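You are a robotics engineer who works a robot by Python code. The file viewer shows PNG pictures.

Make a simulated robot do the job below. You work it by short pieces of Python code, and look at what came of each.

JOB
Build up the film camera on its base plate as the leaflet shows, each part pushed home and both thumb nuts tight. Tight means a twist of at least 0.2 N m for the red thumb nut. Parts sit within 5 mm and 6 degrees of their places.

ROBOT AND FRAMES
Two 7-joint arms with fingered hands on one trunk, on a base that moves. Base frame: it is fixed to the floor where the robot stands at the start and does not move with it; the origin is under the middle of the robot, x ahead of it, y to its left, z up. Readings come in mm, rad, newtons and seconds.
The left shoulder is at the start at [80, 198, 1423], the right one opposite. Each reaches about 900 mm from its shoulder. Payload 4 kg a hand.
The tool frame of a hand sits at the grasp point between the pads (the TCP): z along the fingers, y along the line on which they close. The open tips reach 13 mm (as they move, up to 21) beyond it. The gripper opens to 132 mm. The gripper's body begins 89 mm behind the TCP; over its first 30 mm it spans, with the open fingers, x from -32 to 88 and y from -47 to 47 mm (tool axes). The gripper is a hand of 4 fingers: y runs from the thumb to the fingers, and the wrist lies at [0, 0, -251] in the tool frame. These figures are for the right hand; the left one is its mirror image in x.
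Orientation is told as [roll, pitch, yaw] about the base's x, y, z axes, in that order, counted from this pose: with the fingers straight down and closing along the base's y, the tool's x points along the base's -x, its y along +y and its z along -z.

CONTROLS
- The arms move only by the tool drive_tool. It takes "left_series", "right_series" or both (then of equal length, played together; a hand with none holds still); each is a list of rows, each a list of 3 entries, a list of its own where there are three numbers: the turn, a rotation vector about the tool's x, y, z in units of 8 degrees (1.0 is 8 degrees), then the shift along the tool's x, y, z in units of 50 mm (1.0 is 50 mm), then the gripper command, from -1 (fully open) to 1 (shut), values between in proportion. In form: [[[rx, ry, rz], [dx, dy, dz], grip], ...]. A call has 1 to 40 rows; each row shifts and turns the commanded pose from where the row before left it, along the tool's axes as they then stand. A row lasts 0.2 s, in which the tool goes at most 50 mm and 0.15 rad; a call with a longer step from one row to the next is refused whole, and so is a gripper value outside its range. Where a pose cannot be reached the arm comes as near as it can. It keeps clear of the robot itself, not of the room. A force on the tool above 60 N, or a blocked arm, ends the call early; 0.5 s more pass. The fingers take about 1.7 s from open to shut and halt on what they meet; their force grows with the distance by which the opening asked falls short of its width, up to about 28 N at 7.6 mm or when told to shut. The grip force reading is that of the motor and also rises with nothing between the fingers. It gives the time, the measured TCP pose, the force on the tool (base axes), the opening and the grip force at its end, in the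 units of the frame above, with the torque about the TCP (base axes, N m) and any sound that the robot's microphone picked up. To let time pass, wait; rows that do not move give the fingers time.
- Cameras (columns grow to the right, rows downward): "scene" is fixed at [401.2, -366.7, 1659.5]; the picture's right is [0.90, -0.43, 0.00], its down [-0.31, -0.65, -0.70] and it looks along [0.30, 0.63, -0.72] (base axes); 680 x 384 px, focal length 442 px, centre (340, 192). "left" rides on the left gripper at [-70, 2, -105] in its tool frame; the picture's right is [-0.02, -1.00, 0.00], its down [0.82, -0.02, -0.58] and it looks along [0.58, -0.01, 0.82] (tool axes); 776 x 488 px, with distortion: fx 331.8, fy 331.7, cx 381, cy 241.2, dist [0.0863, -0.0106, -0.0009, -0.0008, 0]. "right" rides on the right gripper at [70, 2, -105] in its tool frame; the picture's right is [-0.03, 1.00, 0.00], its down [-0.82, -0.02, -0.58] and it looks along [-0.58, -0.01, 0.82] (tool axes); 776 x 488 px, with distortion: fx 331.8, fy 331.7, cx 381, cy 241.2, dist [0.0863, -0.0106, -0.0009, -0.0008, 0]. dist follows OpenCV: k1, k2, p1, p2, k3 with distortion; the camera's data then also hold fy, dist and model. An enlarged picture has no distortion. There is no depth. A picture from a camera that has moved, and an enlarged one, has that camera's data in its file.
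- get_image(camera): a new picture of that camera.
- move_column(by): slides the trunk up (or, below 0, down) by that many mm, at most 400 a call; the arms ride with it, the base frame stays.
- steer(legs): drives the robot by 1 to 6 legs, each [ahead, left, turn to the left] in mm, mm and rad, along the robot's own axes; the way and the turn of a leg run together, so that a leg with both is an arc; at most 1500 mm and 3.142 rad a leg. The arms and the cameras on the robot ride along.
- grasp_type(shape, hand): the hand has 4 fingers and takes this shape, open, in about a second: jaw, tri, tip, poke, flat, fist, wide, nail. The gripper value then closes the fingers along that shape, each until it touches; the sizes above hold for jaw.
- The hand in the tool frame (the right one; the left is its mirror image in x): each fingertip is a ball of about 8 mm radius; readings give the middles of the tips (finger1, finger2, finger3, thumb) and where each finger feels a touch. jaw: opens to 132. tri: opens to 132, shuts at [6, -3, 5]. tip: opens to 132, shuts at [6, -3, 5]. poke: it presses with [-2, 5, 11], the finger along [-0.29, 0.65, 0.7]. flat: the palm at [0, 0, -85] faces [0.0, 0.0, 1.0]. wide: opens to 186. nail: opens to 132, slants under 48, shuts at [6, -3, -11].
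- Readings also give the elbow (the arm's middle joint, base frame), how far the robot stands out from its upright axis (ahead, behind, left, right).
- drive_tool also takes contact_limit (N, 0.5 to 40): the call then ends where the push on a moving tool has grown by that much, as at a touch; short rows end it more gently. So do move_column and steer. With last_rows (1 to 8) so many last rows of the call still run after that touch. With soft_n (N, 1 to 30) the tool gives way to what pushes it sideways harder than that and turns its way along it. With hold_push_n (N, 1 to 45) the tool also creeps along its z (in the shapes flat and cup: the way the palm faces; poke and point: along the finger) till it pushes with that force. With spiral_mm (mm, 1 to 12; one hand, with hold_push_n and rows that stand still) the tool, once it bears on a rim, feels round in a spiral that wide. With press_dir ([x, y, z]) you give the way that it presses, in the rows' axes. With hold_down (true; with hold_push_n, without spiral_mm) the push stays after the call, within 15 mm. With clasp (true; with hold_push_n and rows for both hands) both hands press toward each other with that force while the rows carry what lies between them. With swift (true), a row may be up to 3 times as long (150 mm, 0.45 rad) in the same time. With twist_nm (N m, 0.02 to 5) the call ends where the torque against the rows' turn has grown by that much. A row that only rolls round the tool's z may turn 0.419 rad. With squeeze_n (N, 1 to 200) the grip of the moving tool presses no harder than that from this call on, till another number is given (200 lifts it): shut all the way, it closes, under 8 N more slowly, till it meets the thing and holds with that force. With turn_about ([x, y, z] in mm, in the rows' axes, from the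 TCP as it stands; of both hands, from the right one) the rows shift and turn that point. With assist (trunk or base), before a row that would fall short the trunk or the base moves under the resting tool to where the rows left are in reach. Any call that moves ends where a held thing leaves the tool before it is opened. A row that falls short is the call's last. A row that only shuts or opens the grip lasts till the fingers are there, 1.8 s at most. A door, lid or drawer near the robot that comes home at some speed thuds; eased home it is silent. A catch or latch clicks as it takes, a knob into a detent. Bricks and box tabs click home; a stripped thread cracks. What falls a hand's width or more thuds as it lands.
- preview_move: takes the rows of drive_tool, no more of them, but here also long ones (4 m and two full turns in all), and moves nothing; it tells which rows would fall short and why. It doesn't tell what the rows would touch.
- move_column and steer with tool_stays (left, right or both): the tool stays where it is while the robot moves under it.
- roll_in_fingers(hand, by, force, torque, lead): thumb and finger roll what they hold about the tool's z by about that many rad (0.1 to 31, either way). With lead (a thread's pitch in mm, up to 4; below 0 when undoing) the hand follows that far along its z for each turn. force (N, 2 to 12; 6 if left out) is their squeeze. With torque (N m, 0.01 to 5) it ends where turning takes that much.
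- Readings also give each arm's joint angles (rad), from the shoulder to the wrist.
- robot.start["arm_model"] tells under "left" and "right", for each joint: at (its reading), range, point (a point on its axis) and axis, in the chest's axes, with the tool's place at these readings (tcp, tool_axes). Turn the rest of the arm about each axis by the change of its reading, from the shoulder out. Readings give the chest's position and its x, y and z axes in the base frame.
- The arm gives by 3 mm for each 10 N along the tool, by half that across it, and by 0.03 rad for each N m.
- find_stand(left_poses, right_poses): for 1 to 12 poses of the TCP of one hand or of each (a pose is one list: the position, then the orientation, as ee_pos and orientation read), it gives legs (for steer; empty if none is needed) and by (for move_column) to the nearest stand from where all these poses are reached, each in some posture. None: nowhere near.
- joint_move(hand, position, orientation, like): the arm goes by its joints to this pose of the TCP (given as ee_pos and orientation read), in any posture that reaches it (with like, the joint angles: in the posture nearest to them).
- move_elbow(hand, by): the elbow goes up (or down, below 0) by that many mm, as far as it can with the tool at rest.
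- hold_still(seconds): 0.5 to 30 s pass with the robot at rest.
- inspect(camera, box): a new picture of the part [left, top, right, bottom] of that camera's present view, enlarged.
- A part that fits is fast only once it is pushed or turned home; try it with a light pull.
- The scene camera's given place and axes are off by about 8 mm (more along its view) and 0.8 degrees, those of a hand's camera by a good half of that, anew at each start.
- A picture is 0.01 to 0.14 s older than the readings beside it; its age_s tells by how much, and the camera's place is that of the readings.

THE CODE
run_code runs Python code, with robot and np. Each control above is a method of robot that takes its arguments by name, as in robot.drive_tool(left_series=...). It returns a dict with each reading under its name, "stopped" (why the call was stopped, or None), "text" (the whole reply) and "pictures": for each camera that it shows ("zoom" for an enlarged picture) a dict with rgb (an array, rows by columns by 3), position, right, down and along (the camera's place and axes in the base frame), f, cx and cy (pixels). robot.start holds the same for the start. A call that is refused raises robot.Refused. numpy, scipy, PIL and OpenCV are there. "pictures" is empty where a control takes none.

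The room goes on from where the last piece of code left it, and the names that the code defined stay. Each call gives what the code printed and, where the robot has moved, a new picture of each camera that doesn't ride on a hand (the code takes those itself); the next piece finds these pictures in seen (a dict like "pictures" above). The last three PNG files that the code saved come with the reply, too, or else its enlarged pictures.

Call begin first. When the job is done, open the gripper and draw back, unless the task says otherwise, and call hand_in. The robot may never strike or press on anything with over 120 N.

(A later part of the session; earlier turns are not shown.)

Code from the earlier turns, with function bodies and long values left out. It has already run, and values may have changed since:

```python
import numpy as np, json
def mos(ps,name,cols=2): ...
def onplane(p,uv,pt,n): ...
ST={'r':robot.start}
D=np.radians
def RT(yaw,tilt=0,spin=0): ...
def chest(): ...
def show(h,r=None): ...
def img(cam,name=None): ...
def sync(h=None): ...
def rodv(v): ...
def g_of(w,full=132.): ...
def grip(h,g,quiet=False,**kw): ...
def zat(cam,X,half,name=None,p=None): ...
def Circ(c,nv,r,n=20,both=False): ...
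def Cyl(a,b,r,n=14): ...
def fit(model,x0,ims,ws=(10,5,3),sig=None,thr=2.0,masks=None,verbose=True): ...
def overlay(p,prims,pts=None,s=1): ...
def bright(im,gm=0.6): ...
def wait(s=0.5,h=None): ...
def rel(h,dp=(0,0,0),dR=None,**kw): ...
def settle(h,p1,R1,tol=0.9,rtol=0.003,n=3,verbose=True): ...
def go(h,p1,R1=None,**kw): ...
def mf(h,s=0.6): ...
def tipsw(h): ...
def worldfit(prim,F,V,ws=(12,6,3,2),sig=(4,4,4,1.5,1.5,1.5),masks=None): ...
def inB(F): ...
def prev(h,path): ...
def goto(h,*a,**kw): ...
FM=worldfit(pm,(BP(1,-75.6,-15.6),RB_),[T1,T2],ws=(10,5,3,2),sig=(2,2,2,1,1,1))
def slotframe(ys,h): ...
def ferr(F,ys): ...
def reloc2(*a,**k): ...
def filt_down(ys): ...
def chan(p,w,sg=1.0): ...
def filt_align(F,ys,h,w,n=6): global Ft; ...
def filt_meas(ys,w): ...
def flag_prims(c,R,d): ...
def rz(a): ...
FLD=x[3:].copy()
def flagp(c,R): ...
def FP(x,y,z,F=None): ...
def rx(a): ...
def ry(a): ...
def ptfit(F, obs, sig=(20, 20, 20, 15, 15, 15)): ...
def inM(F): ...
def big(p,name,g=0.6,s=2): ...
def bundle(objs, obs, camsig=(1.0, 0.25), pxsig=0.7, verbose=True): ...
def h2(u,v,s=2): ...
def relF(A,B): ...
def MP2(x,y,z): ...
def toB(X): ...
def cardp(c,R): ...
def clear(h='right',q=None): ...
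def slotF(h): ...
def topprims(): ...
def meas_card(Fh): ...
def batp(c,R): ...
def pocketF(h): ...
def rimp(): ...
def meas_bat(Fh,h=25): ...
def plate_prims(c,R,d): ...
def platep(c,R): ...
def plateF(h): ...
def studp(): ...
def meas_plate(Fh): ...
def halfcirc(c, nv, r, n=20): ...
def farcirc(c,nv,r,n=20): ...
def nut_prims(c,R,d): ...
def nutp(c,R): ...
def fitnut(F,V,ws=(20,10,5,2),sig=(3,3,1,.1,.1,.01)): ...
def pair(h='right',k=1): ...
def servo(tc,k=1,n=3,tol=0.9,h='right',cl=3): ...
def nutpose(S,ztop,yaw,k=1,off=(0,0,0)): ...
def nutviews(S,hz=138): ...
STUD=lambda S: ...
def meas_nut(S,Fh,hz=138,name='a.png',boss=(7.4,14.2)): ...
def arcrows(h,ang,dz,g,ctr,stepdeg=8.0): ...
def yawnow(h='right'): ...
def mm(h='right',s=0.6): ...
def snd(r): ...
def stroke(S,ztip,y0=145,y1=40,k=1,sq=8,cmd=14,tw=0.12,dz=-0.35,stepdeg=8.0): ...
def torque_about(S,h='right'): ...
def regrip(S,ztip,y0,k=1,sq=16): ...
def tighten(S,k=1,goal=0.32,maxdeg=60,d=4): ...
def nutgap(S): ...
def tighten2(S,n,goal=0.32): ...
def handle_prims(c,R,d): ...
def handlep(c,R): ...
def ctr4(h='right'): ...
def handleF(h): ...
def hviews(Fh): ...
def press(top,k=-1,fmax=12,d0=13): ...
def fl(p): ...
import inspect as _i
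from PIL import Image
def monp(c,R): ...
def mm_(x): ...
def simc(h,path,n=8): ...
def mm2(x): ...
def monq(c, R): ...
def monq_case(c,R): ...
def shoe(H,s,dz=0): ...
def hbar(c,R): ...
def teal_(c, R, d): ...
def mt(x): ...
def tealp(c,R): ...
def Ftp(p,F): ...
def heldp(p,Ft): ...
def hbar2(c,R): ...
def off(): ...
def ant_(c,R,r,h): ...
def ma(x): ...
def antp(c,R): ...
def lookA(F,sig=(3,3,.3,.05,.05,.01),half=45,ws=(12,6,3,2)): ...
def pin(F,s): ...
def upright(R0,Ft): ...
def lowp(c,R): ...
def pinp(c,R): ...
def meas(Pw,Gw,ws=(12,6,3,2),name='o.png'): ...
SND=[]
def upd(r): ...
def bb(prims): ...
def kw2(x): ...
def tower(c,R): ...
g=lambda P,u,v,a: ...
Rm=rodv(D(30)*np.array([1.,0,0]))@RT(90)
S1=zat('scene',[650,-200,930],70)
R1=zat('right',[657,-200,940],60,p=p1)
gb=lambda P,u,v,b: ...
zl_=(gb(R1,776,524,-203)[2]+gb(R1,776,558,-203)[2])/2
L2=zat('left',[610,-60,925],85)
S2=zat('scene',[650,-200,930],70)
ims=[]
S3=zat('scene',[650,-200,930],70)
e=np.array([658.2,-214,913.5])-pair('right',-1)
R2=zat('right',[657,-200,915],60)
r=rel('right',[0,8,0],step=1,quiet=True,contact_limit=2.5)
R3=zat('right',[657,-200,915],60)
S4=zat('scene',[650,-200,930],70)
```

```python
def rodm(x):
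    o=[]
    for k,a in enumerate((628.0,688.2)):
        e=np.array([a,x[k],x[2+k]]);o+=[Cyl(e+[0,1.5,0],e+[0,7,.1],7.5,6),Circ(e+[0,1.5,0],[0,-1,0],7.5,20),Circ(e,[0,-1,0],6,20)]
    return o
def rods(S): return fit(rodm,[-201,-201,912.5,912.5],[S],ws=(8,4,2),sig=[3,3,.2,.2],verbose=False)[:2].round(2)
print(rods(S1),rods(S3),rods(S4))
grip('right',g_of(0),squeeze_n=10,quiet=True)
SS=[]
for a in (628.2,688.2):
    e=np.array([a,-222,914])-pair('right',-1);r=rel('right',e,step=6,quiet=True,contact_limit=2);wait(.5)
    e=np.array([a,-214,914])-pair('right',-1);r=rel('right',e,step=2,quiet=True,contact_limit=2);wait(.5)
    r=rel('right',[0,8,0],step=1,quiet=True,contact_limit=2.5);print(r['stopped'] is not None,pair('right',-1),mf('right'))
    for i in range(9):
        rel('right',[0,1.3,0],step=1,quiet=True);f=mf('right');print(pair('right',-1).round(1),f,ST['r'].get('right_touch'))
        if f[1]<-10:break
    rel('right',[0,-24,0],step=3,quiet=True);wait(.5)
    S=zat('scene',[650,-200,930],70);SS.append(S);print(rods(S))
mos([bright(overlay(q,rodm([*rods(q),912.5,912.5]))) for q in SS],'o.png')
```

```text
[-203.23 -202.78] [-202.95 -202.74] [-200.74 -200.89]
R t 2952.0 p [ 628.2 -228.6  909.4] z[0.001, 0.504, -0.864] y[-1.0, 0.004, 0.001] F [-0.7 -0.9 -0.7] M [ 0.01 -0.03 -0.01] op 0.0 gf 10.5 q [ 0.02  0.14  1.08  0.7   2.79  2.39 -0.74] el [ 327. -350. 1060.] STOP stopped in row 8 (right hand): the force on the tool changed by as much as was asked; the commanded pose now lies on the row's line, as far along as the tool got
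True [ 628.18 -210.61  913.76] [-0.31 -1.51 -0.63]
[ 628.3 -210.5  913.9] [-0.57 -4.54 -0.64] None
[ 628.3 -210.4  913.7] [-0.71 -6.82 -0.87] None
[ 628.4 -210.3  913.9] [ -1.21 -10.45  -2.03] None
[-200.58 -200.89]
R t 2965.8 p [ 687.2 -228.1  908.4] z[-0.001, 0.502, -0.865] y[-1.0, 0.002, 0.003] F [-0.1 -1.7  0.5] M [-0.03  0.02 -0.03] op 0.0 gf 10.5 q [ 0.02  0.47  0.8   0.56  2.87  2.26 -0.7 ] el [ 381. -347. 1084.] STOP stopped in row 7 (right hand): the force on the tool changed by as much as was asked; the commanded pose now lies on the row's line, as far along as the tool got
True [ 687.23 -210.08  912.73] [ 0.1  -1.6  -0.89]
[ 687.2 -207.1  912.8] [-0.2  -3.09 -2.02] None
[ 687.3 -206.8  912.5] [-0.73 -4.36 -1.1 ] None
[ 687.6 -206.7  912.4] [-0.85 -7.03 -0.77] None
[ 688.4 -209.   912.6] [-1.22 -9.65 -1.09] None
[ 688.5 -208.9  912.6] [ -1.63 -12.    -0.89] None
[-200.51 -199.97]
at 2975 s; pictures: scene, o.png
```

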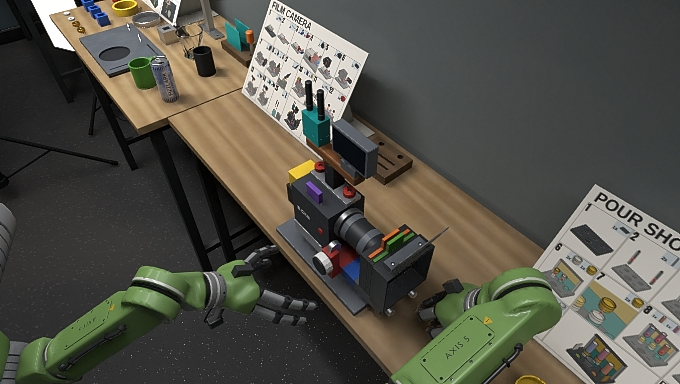

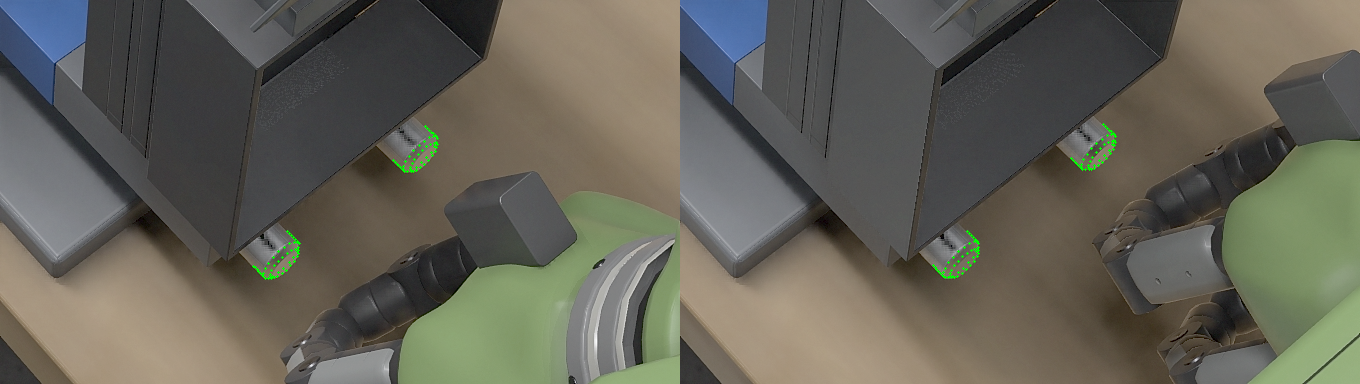

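```python
rel('right',[-20,-30,35],step=10,quiet=True,contact_limit=3)
wait(.5);Lk=zat('left',[590,-52,945],70)
xk=fit(kw2,[589.5,-51.5,950],[Lk],ws=(16,8,4,2),sig=[.5,3,3])
grip('left',g_of(0),squeeze_n=10,quiet=True);wait(.5)
def upl(): tp=tipsw('left');i=np.argsort(-tp[:,2])[:2];return tp[i].mean(0)
face=xk+[-18.2,0,0];print(face,upl())
r=rel('left',face+[-25,0,0]-upl(),step=6,quiet=True,contact_limit=2);wait(.5)
r=rel('left',face+[-14,0,0]-upl(),step=3,quiet=True,contact_limit=2);wait(.5);print(upl())
Sa=zat('scene',[575,-52,950],60)
r=rel('left',[8,0,0],step=1,quiet=True,contact_limit=2.5);print(r['stopped'] is not None,upl(),mf('left'))
for i in range(10):
    rel('left',[1.4,0,0],step=1,quiet=True);f=mf('left');print(upl().round(1),f)
    if f[0]<-11.5:break
Sb=zat('scene',[575,-52,950],60)
rel('left',[-40,0,0],step=4,quiet=True);wait(.5)
Sc=zat('scene',[575,-52,950],60);print(SND)
mos([bright(q['rgb']) for q in (Sa,Sb,Sc)],'o.png')
```

```text
fit [589.39 -52.16 950.63] sd [0.27 0.05 0.05] n 72 inl 37
[571.19 -52.16 950.63] [520.42 -36.71 946.82]
[557.89 -51.95 950.81]
L t 2988.9 p [544.7 -53.5 937.9] z[0.816, -0.075, -0.574] y[-0.09, -0.996, 0.003] F [-1.8 -1.6  0.7] M [-0.01 -0.01 -0.03] op 0.2 gf 10.1 q [-0.39 -0.5   0.49  2.21  0.18 -1.5  -0.88] el [ 88.  68. 936.] STOP stopped in row 5 (left hand): the force on the tool changed by as much as was asked; the commanded pose now lies on the row's line, as far along as the tool got
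True [558.7  -53.09 949.58] [-1.45  0.03  0.63]
[558.9 -53.3 949.6] [-3.95  0.82  0.6 ]
[559.1 -52.2 950.5] [-7.51  1.21  0.76]
[560.  -50.5 949.1] [-9.89  1.57  1.27]
[560.2 -50.5 949.1] [-11.59   1.3    1.68]
[(2813.1, ['heard: snap'])]
at 2997 s; pictures: scene, o.png
```

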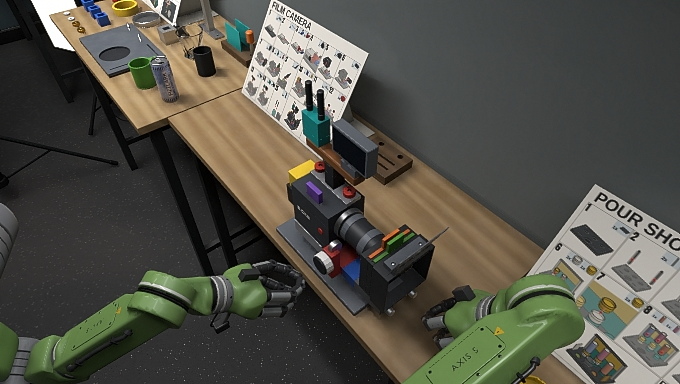

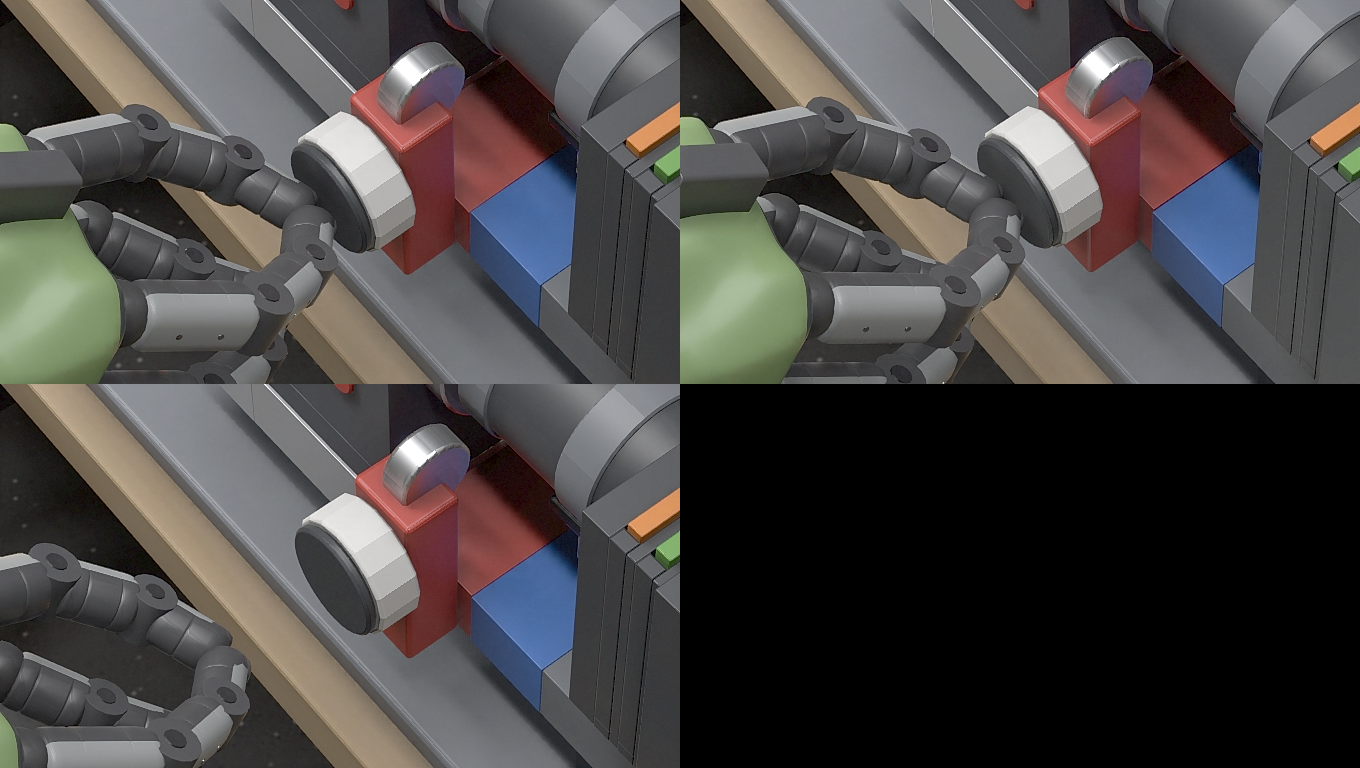

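```python
goto('left',[490,-40,935],RT(-5,55,180),g=-1,quiet=True);wait(.8)
La=zat('left',[610,-70,925],75)
goto('left',[505,-50,1002],RT(-2,55,180),quiet=True);wait(.8)
l=img('left');Lb=zat('left',[655,-75,1000],75,p=l);print(l['position'])
Image.fromarray(np.ascontiguousarray(bright(overlay(La,[],s=2))[::-1,::-1])).save('a.png')
Image.fromarray(np.ascontiguousarray(bright(overlay(Lb,[],s=2))[::-1,::-1])).save('b.png')
```

```text
[ 381.49  -51.13 1008.57]
at 3000 s; pictures: scene, a.png, b.png
```

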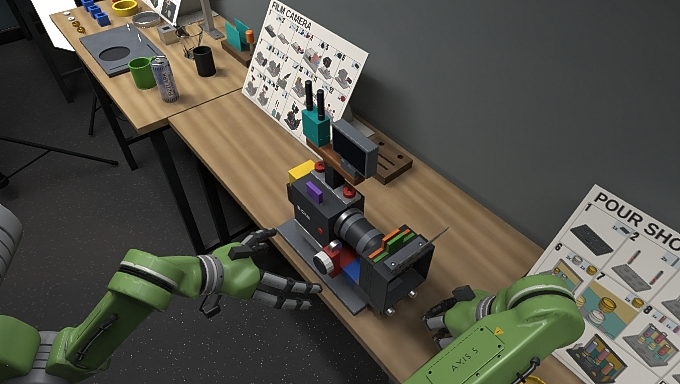

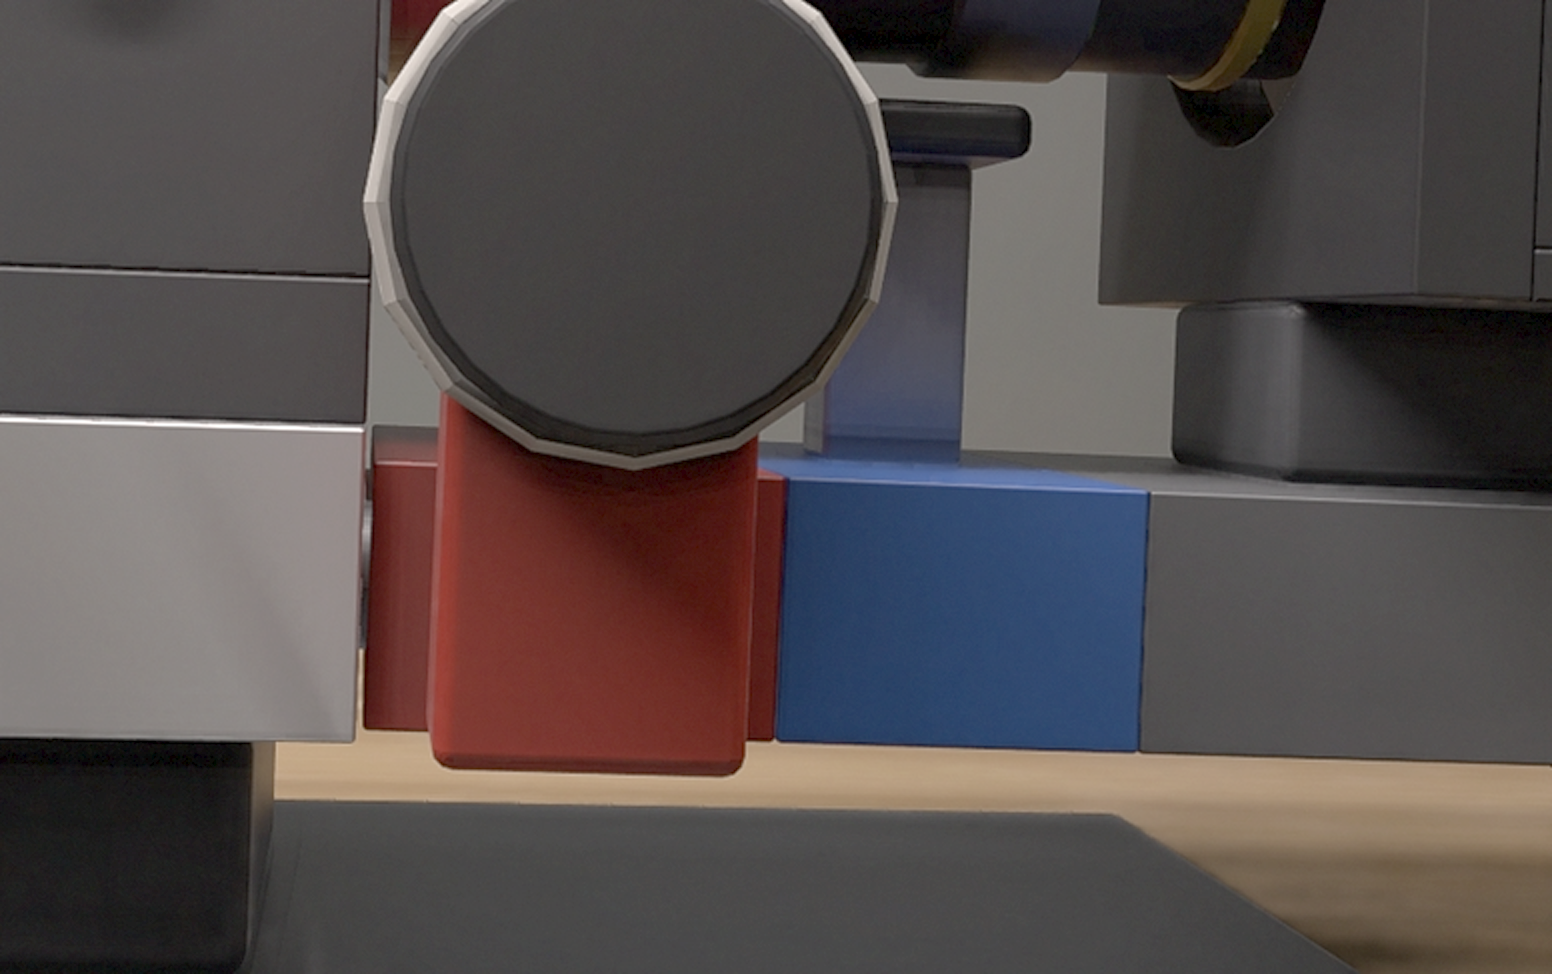

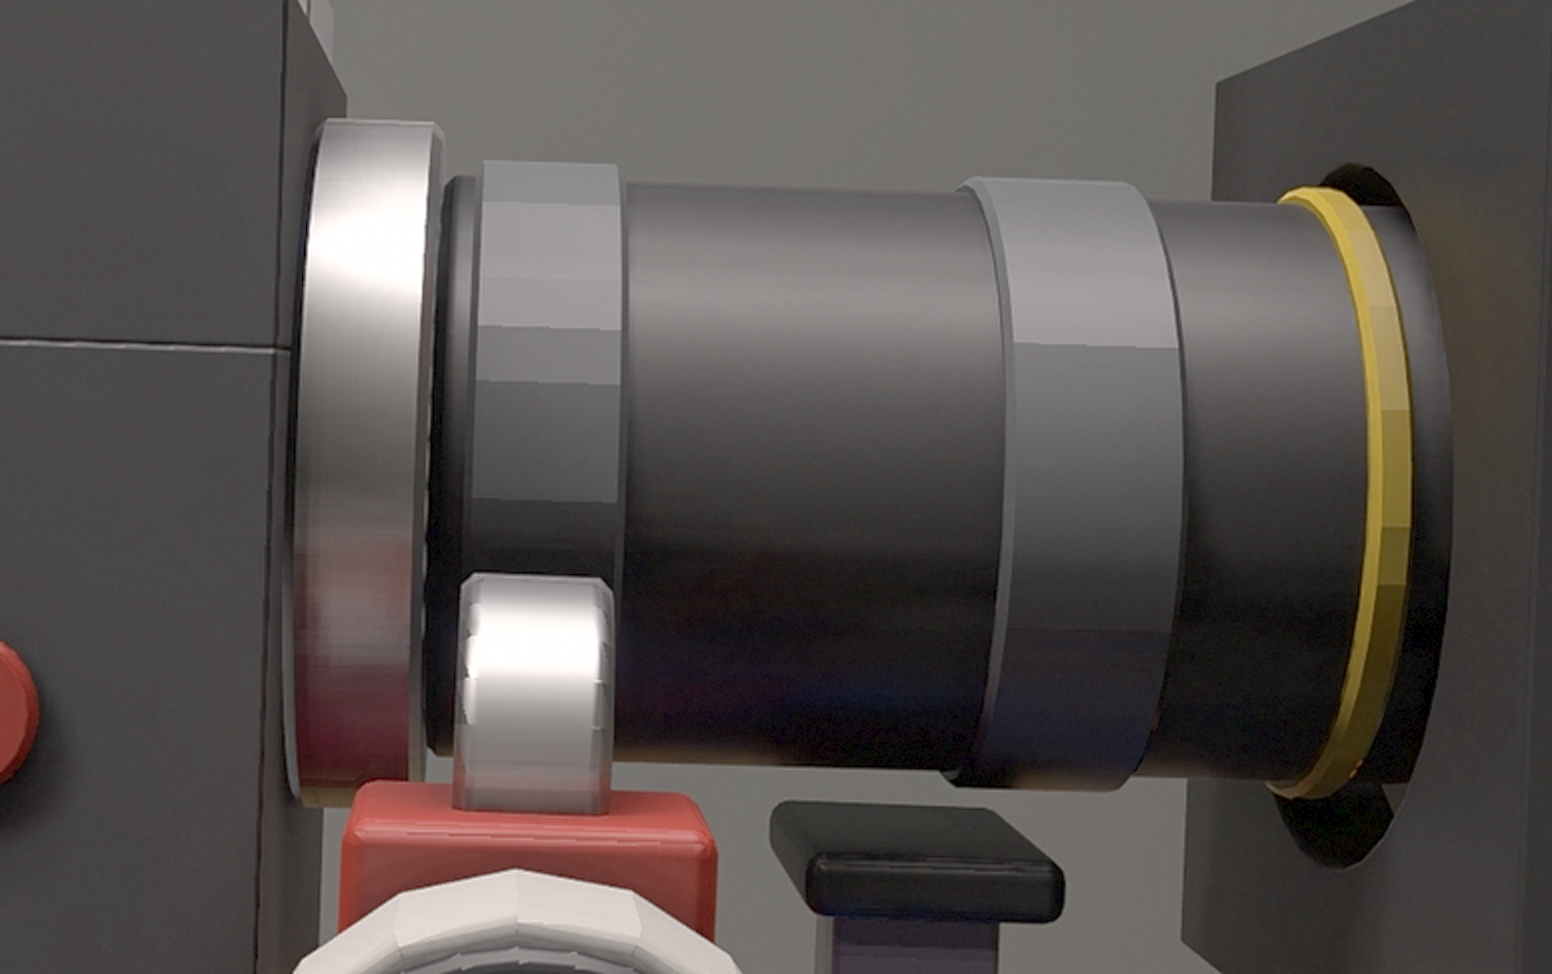

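```python
goto('right',[650,-335,1040],rodv(D(20)*np.array([1.,0,0]))@RT(90),quiet=True,step=25)
r=upd(robot.move_column(by=255,tool_stays='both'));print(r['stopped'])
wait(.5);sync('right');sync('left');show('right');show('left')
Sf=zat('scene',[657,-185,1070],70)
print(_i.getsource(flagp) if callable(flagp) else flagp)
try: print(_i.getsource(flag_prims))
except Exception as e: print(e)
path=[([655,-340,1150],RT(45)),([657,-300,1160],RT(0)),([657,-236,1150],RT(0)),([657,-236,1073],RT(0))]
simc('right',path);prev('right',path)
Image.fromarray(bright(overlay(Sf,[],s=2))).save('a.png')
```

```text
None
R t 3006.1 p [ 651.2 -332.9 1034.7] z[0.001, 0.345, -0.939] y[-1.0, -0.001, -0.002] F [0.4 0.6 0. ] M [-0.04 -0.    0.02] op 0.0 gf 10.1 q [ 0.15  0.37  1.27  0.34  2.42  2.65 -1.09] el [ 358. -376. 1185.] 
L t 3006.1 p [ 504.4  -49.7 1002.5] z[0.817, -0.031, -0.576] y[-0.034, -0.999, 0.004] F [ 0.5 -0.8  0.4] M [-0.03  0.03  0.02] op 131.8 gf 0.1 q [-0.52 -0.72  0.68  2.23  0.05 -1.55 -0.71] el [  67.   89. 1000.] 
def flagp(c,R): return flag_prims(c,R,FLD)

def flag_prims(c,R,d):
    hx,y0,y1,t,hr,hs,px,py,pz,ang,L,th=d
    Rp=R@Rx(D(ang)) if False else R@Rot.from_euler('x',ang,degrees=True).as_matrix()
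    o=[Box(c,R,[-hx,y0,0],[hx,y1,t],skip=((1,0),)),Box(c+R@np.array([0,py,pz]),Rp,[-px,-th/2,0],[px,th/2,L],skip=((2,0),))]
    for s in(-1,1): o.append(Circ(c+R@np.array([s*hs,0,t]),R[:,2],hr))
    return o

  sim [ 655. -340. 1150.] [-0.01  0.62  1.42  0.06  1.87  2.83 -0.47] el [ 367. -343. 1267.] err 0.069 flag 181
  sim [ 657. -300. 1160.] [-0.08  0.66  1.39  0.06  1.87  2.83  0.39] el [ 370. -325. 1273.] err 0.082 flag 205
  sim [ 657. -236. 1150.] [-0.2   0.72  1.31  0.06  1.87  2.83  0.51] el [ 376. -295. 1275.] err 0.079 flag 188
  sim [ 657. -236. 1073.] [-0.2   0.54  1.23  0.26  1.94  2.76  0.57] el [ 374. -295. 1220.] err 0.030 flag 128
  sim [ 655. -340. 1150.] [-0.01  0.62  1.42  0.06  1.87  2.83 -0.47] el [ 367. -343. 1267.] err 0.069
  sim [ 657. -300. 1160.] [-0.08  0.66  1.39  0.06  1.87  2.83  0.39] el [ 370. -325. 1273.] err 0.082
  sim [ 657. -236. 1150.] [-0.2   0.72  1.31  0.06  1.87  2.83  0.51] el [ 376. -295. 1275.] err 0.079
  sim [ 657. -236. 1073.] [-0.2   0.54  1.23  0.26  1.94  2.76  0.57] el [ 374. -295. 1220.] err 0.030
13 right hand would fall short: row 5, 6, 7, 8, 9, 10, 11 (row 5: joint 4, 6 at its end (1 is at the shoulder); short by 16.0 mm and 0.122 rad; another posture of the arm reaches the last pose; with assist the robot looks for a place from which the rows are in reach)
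at 3006 s; pictures: scene, a.png
```

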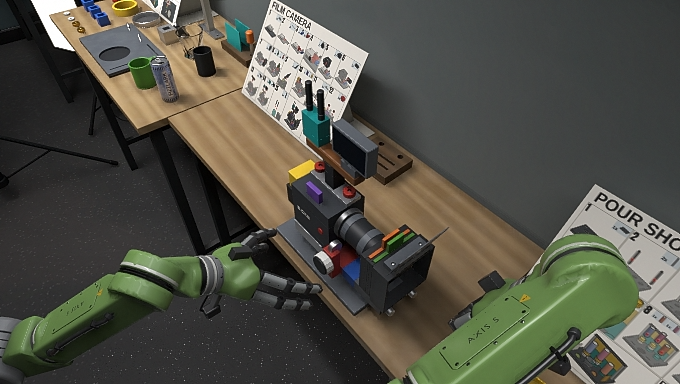

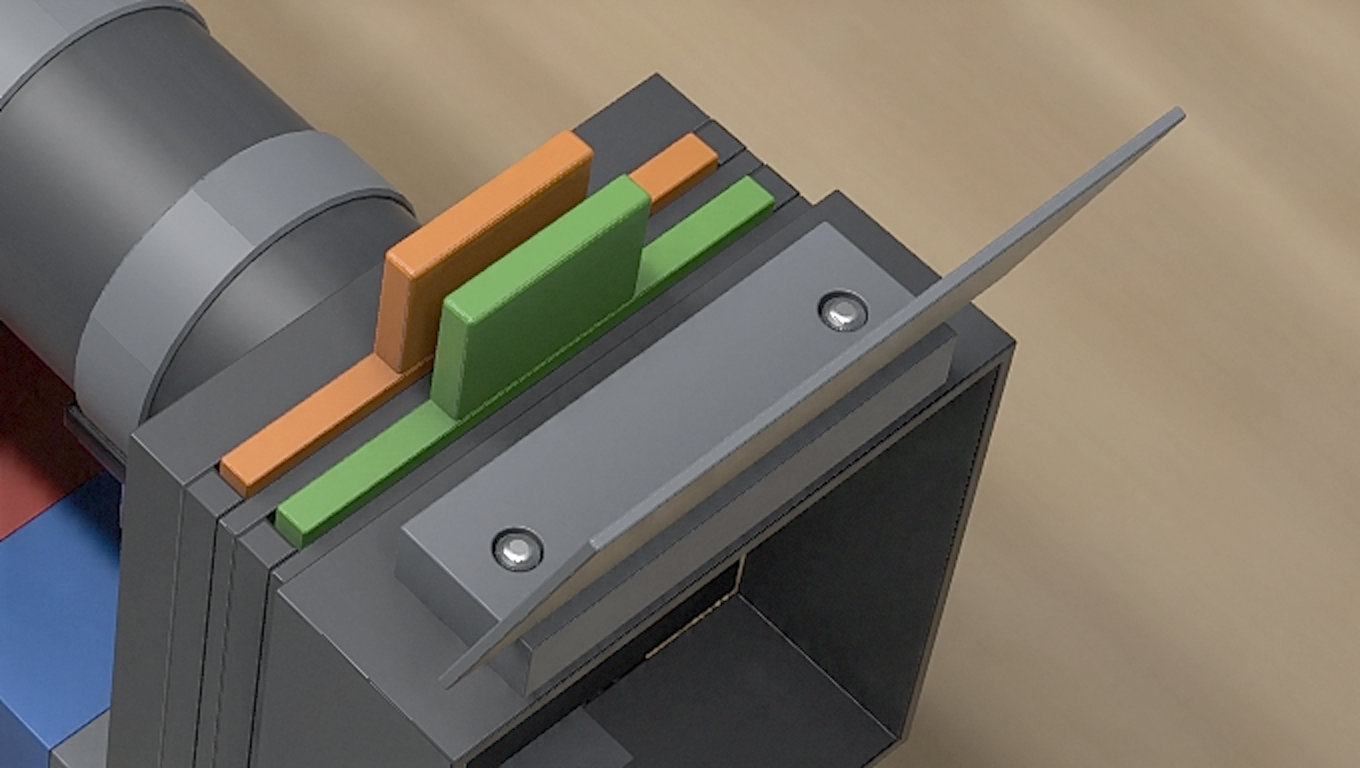

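```python
print(chest()[0],ST['r']['trunk travel left (down, up)'],r['text'].split('\n')[0][:300],FLD)
Ff=worldfit(flagp,(np.array([657.5,-186.5,1048.]),FM[1]),[Sf],ws=(12,6,3,2),sig=(2,3,.5,1,.5,1));print(Ff)
Image.fromarray(bright(overlay(Sf,flagp(*Ff),s=2))).save('a.png')
```

```text
[  56.69 -147.57 1295.3 ] [-706.0, 134.0] t: 3005.6 [ 41.51 -12.8   12.82  13.37   3.52  31.74  54.62  -8.98  12.69  19.62  59.64   2.  ]
fit [-0.56 -0.61  0.41  1.04 -0.21  0.27] sd [0.27 0.2  0.41 0.08 0.06 0.06] n 153 inl 105
(array([ 656.94, -187.11, 1048.41]), array([[ 1.  , -0.01, -0.  ],
       [ 0.01,  1.  , -0.01],
       [ 0.  ,  0.01,  1.  ]]))
at 3006 s; pictures: a.png
```

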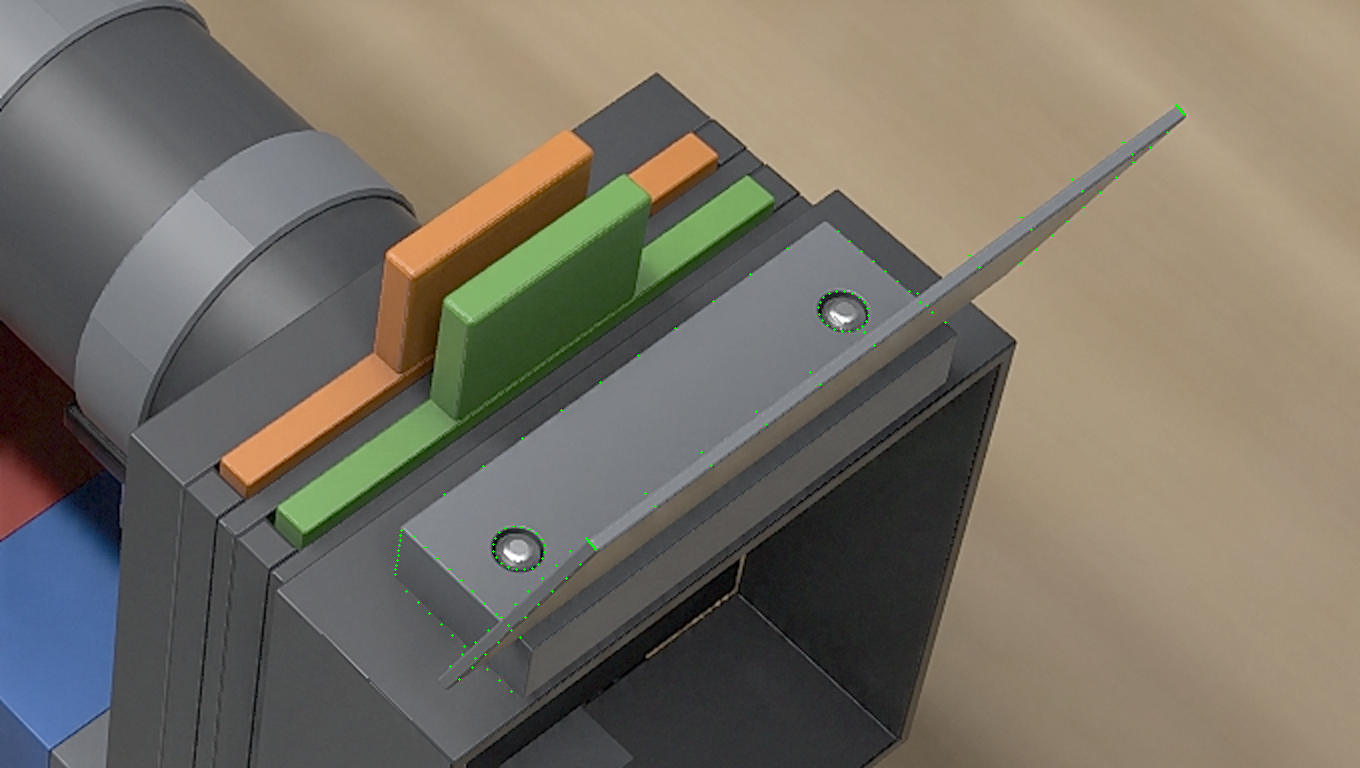

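```python
r=upd(robot.move_column(by=128));print(r['stopped'])
wait(.5);sync('right');sync('left');show('right');print(chest()[0])
path=[([655,-340,1160],RT(45)),([657,-300,1160],RT(0)),([657,-236,1150],RT(0)),([657,-236,1073],RT(0))]
simc('right',path);prev('right',path)
for p,R in path[:2]: goto('right',p,R,g=g_of(92),quiet=True)
go('right',[657,-236,1150],RT(0),step=15);wait(.5)
def rear(): tp=tipsw('right');i=np.argsort(-tp[:,1])[:2];return tp[i].mean(0)
print(tipsw('right').round(1))
r=rel('right',np.array([657.3,-182.5,1085])-rear(),step=5,quiet=True,contact_limit=2);print(r['stopped']);wait(.5);print(rear())
p=img('right');S=zat('scene',[657,-185,1080],90)
mos([bright(overlay(p,flagp(*Ff))),bright(S['rgb'])],'o.png')
```

```text
None
R t 3008.6 p [ 651.6 -332.9 1164.9] z[0.0, 0.343, -0.939] y[-1.0, -0.001, -0.001] F [ 1.4  0.2 -0.2] M [ 0.03  0.02 -0.03] op 0.0 gf 9.6 q [ 0.15  0.37  1.28  0.33  2.42  2.65 -1.09] el [ 361. -376. 1314.] 
[  56.37 -146.36 1423.  ]
  sim [ 655. -340. 1160.] [-0.01  0.39  1.24  0.4   1.98  2.72 -0.37] el [ 364. -342. 1312.] err 0.000 flag 236
  sim [ 657. -300. 1160.] [-0.08  0.42  1.13  0.5   1.87  2.83  0.39] el [ 371. -324. 1302.] err 0.000 flag 220
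  sim [ 657. -236. 1150.] [-0.2   0.46  1.01  0.58  1.88  2.83  0.51] el [ 376. -294. 1292.] err 0.000 monitor 193
  sim [ 657. -236. 1073.] [-0.2   0.44  0.71  0.84  2.05  2.63  0.69] el [ 369. -296. 1235.] err 0.001 flag 133
  sim [ 655. -340. 1160.] [-0.01  0.39  1.24  0.4   1.98  2.72 -0.37] el [ 364. -342. 1312.] err 0.000
  sim [ 657. -300. 1160.] [-0.08  0.42  1.13  0.5   1.87  2.83  0.39] el [ 371. -324. 1302.] err 0.000
  sim [ 657. -236. 1150.] [-0.2   0.46  1.01  0.58  1.88  2.83  0.51] el [ 376. -294. 1292.] err 0.000
  sim [ 657. -236. 1073.] [-0.2   0.44  0.71  0.84  2.05  2.63  0.69] el [ 369. -296. 1235.] err 0.001
13 every row is in reach
R t 3014.4 p [ 657.5 -235.6 1150.4] z[-0.001, 0.002, -1.0] y[0.0, 1.0, 0.002] F [ 1.  -0.   0.6] M [-0.01 -0.03  0.01] op 91.3 gf 0.1 q [-0.2   0.43  1.13  0.43  2.04  2.64  0.68] el [ 368. -292. 1312.] 
[[ 639.3 -181.8 1145.9]
 [ 676.2 -181.9 1145.3]
 [ 675.5 -288.9 1145.1]
 [ 639.2 -289.1 1144.6]]
None
[ 656.32 -179.88 1083.01]
at 3019 s; pictures: scene, o.png
```

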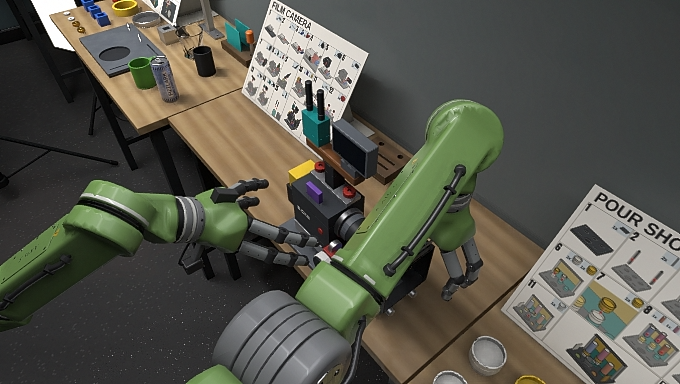

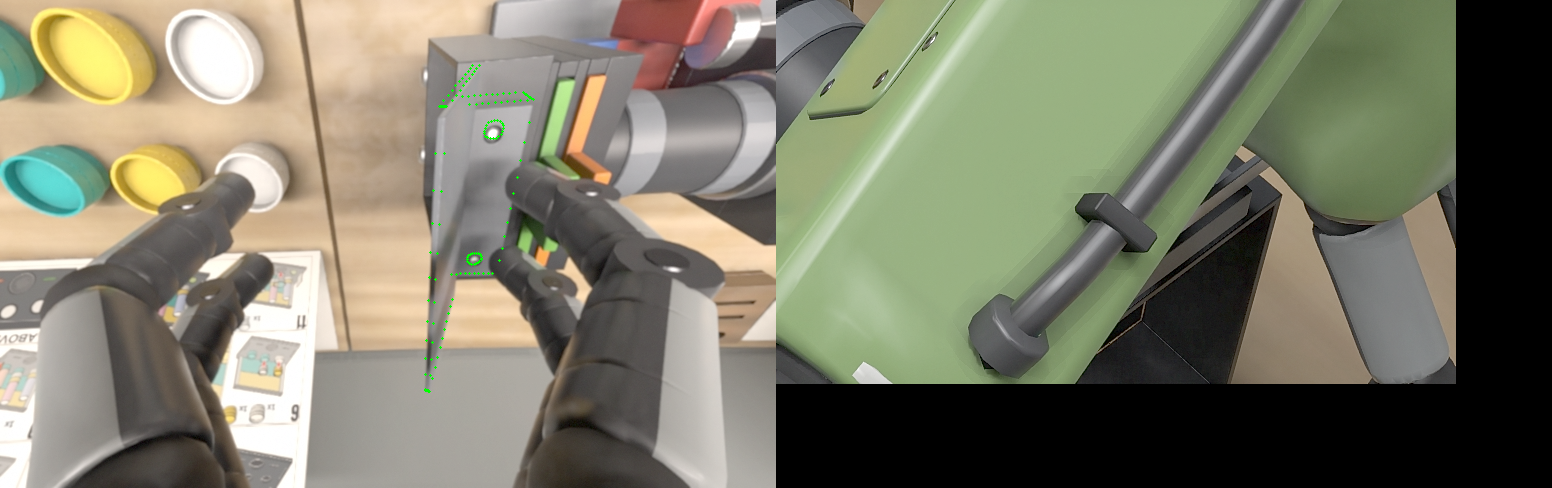

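```python
rel('right',np.array([657.3,-184,1076])-rear(),step=2,quiet=True,contact_limit=2);wait(.5);print(rear())
r=rel('right',[0,0,-9],step=1,quiet=True,contact_limit=2.5);print(r['stopped'] is not None,rear(),mf('right'))
for i in range(9):
    rel('right',[0,0,-1.4],step=1,quiet=True);f=mf('right');print(rear().round(1),f,ST['r'].get('right_touch'))
    if f[2]>9.5 or abs(f[1])>5:break
rel('right',[0,0,12],step=2,quiet=True)
r=rel('right',[0,0,70],step=8,quiet=True,contact_limit=3);print(r['stopped'],SND)
goto('right',[657,-320,1160],RT(30),quiet=True)
goto('right',[650,-335,1160],rodv(D(20)*np.array([1.,0,0]))@RT(90),quiet=True,g=g_of(30))
wait(.5);Sf=zat('scene',[657,-185,1070],70)
Image.fromarray(bright(overlay(Sf,flagp(*Ff),s=2))).save('a.png')
```

```text
[ 656.29 -185.12 1074.81]
R t 3023.0 p [ 657.  -238.4 1074.2] z[-0.001, 0.002, -1.0] y[0.0, 1.0, 0.002] F [ 0.  -0.8  1.3] M [ 0.02 -0.06  0.03] op 91.3 gf 0.0 q [-0.2   0.37  0.92  0.63  2.19  2.46  0.81] el [ 362. -294. 1258.] STOP stopped in row 9 (right hand): the force on the tool changed by as much as was asked; the commanded pose now lies on the row's line, as far along as the tool got
True [ 657.14 -184.61 1069.31] [0.12 0.08 0.23]
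[ 657.2 -184.5 1069.1] [ 0.21 -0.33  2.86] [None, [-17.9, 57.5, 13.5], None, None]
[ 657.3 -184.2 1069.5] [ 0.03 -0.54  4.28] [[19.4, 57.2, 14.0], [-18.1, 57.0, 13.9], None, None]
[ 657.1 -184.5 1069.8] [-0.01 -0.52  6.06] [[19.2, 58.0, 14.3], [-18.6, 57.0, 14.9], None, None]
[ 657.5 -184.1 1069.7] [-0.94 -0.41  7.65] [[19.2, 56.6, 14.2], [-18.4, 57.5, 13.9], None, None]
[ 658.1 -183.8 1070.6] [-2.35 -1.24 11.29] [[20.3, 57.5, 14.5], [-17.0, 56.8, 13.7], None, None]
None [(2813.1, ['heard: snap'])]
at 3039 s; pictures: scene, a.png
```

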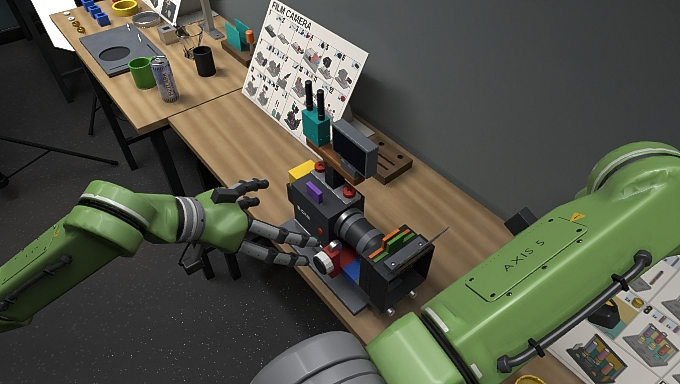

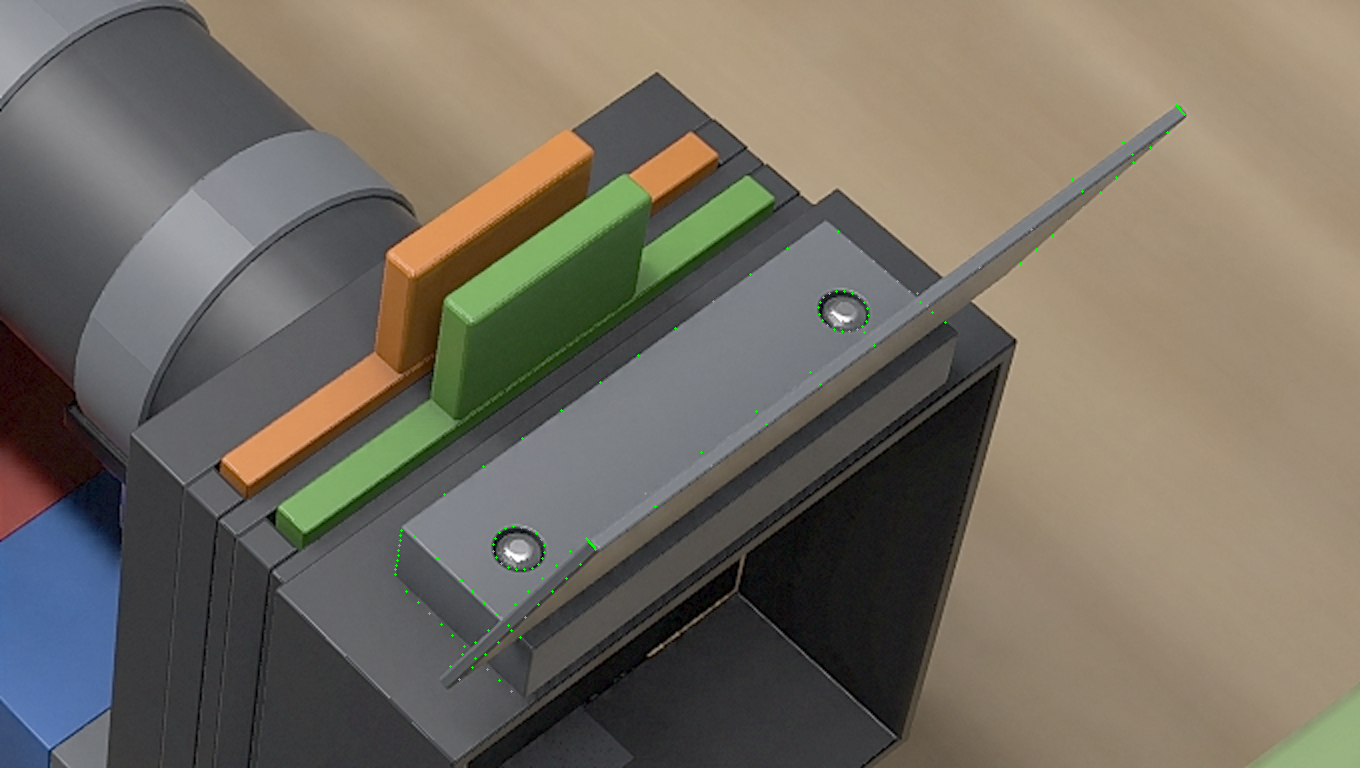

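```python
r=upd(robot.move_column(by=-115));print(r['stopped']);wait(.5);sync('right');sync('left')
goto('left',[495,-40,935],RT(-5,55,180),quiet=True)
for i in range(2):
    d=1170-chest()[0][2]
    if abs(d)<15:break
    r=upd(robot.move_column(by=float(d),tool_stays='both'));wait(.5);sync('right');sync('left')
print(chest()[0]);show('right');show('left')
lip=np.array([657.5,-200.3,944.]);pt=lip+[0,-8-14,0]-Rm@[-18,0,5]
rp=[(pt+[0,-15,30],Rm),(pt,Rm),(pt+[0,18,0],Rm)];prev('right',rp)
wait(.5);L5=zat('left',[610,-45,920],40);print(rods(zat('scene',[650,-200,930],70)))
Image.fromarray(np.ascontiguousarray(bright(L5['rgb'])[::-1,::-1])).save('a.png')
```

```text
None
[  55.77 -147.55 1215.2 ]
R t 3047.3 p [ 649.6 -336.  1045.3] z[0.001, 0.342, -0.94] y[-1.0, -0.0, -0.001] F [0.  0.5 0.1] M [ 0.02 -0.01  0.01] op 28.9 gf 0.1 q [ 0.15  0.59  1.41  0.05  2.24  2.87 -1.26] el [ 364. -378. 1176.] 
L t 3047.3 p [495.7 -37.1 934.8] z[0.817, -0.071, -0.573] y[-0.085, -0.996, 0.003] F [-0.3 -0.4  0.6] M [0. 0. 0.] op 131.8 gf 0.1 q [-0.43 -0.61  0.48  2.42  0.2  -1.63 -0.82] el [ 58.  86. 903.] 
  sim [ 657.5  -255.39  969.33] [ 0.07  0.4   1.09  0.55  2.59  2.68 -0.94] el [ 370. -361. 1082.] err 0.000
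  sim [ 657.5  -240.39  939.33] [ 0.04  0.37  1.01  0.64  2.66  2.58 -0.85] el [ 366. -355. 1060.] err 0.000
  sim [ 657.5  -222.39  939.33] [ 0.01  0.37  0.99  0.66  2.68  2.56 -0.8 ] el [ 367. -347. 1058.] err 0.000
4 every row is in reach
[-200.61 -199.83]
at 3048 s; pictures: scene, a.png
```

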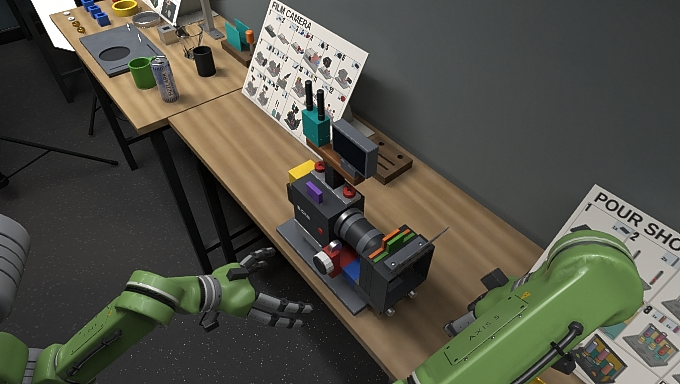

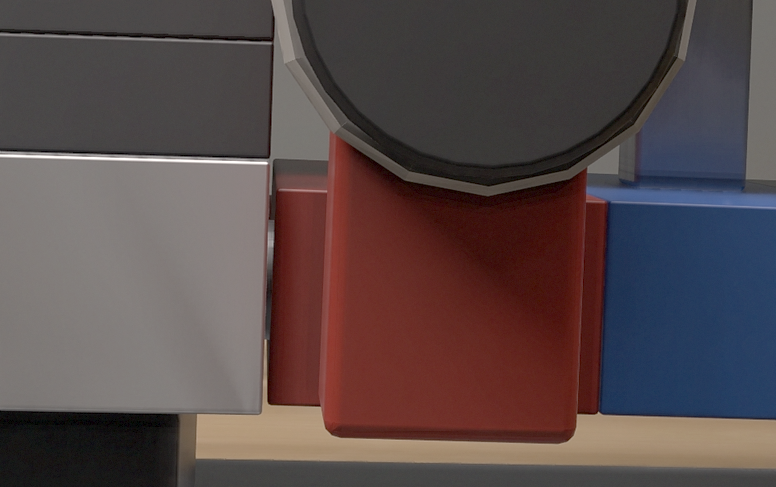

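```python
r=goto('right',pt+[0,-15,30],Rm,g=g_of(30),step=15,quiet=True,contact_limit=3);assert not r['stopped']
r=goto('right',pt,Rm,step=6,quiet=True,contact_limit=3);assert not r['stopped']
settle('right',pt,Rm);wait(.5)
e=np.array([657.5,-213,943.7])-pair('right',-1);rel('right',e,step=2,quiet=True,contact_limit=2);wait(.5);print(pair('right',-1))
r=rel('right',[0,8,0],step=1,quiet=True,contact_limit=2.5);print(r['stopped'] is not None,pair('right',-1),mf('right'))
for i in range(7):
    rel('right',[0,1.2,0],step=1,quiet=True);f=mf('right');print(pair('right',-1).round(1),f)
    if f[1]<-6.5:break
La=zat('left',[610,-45,920],40)
rel('right',[0,-10,0],step=1.5,quiet=True)
rel('right',[0,-35,20],step=6,quiet=True,contact_limit=3)
goto('right',[640,-335,1040],rodv(D(20)*np.array([1.,0,0]))@RT(90),quiet=True,step=20)
wait(10);Lb=zat('left',[610,-45,920],40);Lc=zat('left',[610,-80,930],95)
mos([np.ascontiguousarray(bright(q['rgb'])[::-1,::-1]) for q in (La,Lb,Lc)],'o.png');print(rods(zat('scene',[650,-200,930],70)))
```

```text
R t 3056.2 p [ 657.3 -240.9  939.8] z[0.005, 0.503, -0.864] y[-1.0, -0.003, -0.007] F [ 0.4 -0.5  0. ] M [ 0.04 -0.01  0.  ] op 28.9 gf 0.1 q [ 0.05  0.35  1.04  0.61  2.69  2.55 -0.84] el [ 361. -354. 1064.] 
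[ 656.77 -212.98  944.91]
R t 3060.8 p [ 657.  -225.3  939.7] z[0.005, 0.503, -0.864] y[-1.0, -0.002, -0.007] F [-0.7 -2.  -0.3] M [ 0.05 -0.    0.  ] op 29.2 gf 0.1 q [ 0.02  0.34  1.03  0.63  2.7   2.54 -0.8 ] el [ 361. -348. 1062.] STOP stopped in row 8 (right hand): the force on the tool changed by as much as was asked; the commanded pose now lies on the row's line, as far along as the tool got
True [ 657.13 -207.64  944.61] [-0.36 -1.35 -0.05]
[ 657.6 -206.5  944.8] [-0.16 -1.28  0.29]
[ 657.  -206.4  943.4] [-0.27 -3.54  0.91]
[ 656.7 -207.2  945.4] [-0.64 -5.73  1.19]
[ 656.9 -207.1  945.6] [-1.12 -6.75  0.08]
[-200.54 -199.86]
at 3082 s; pictures: scene, o.png
```

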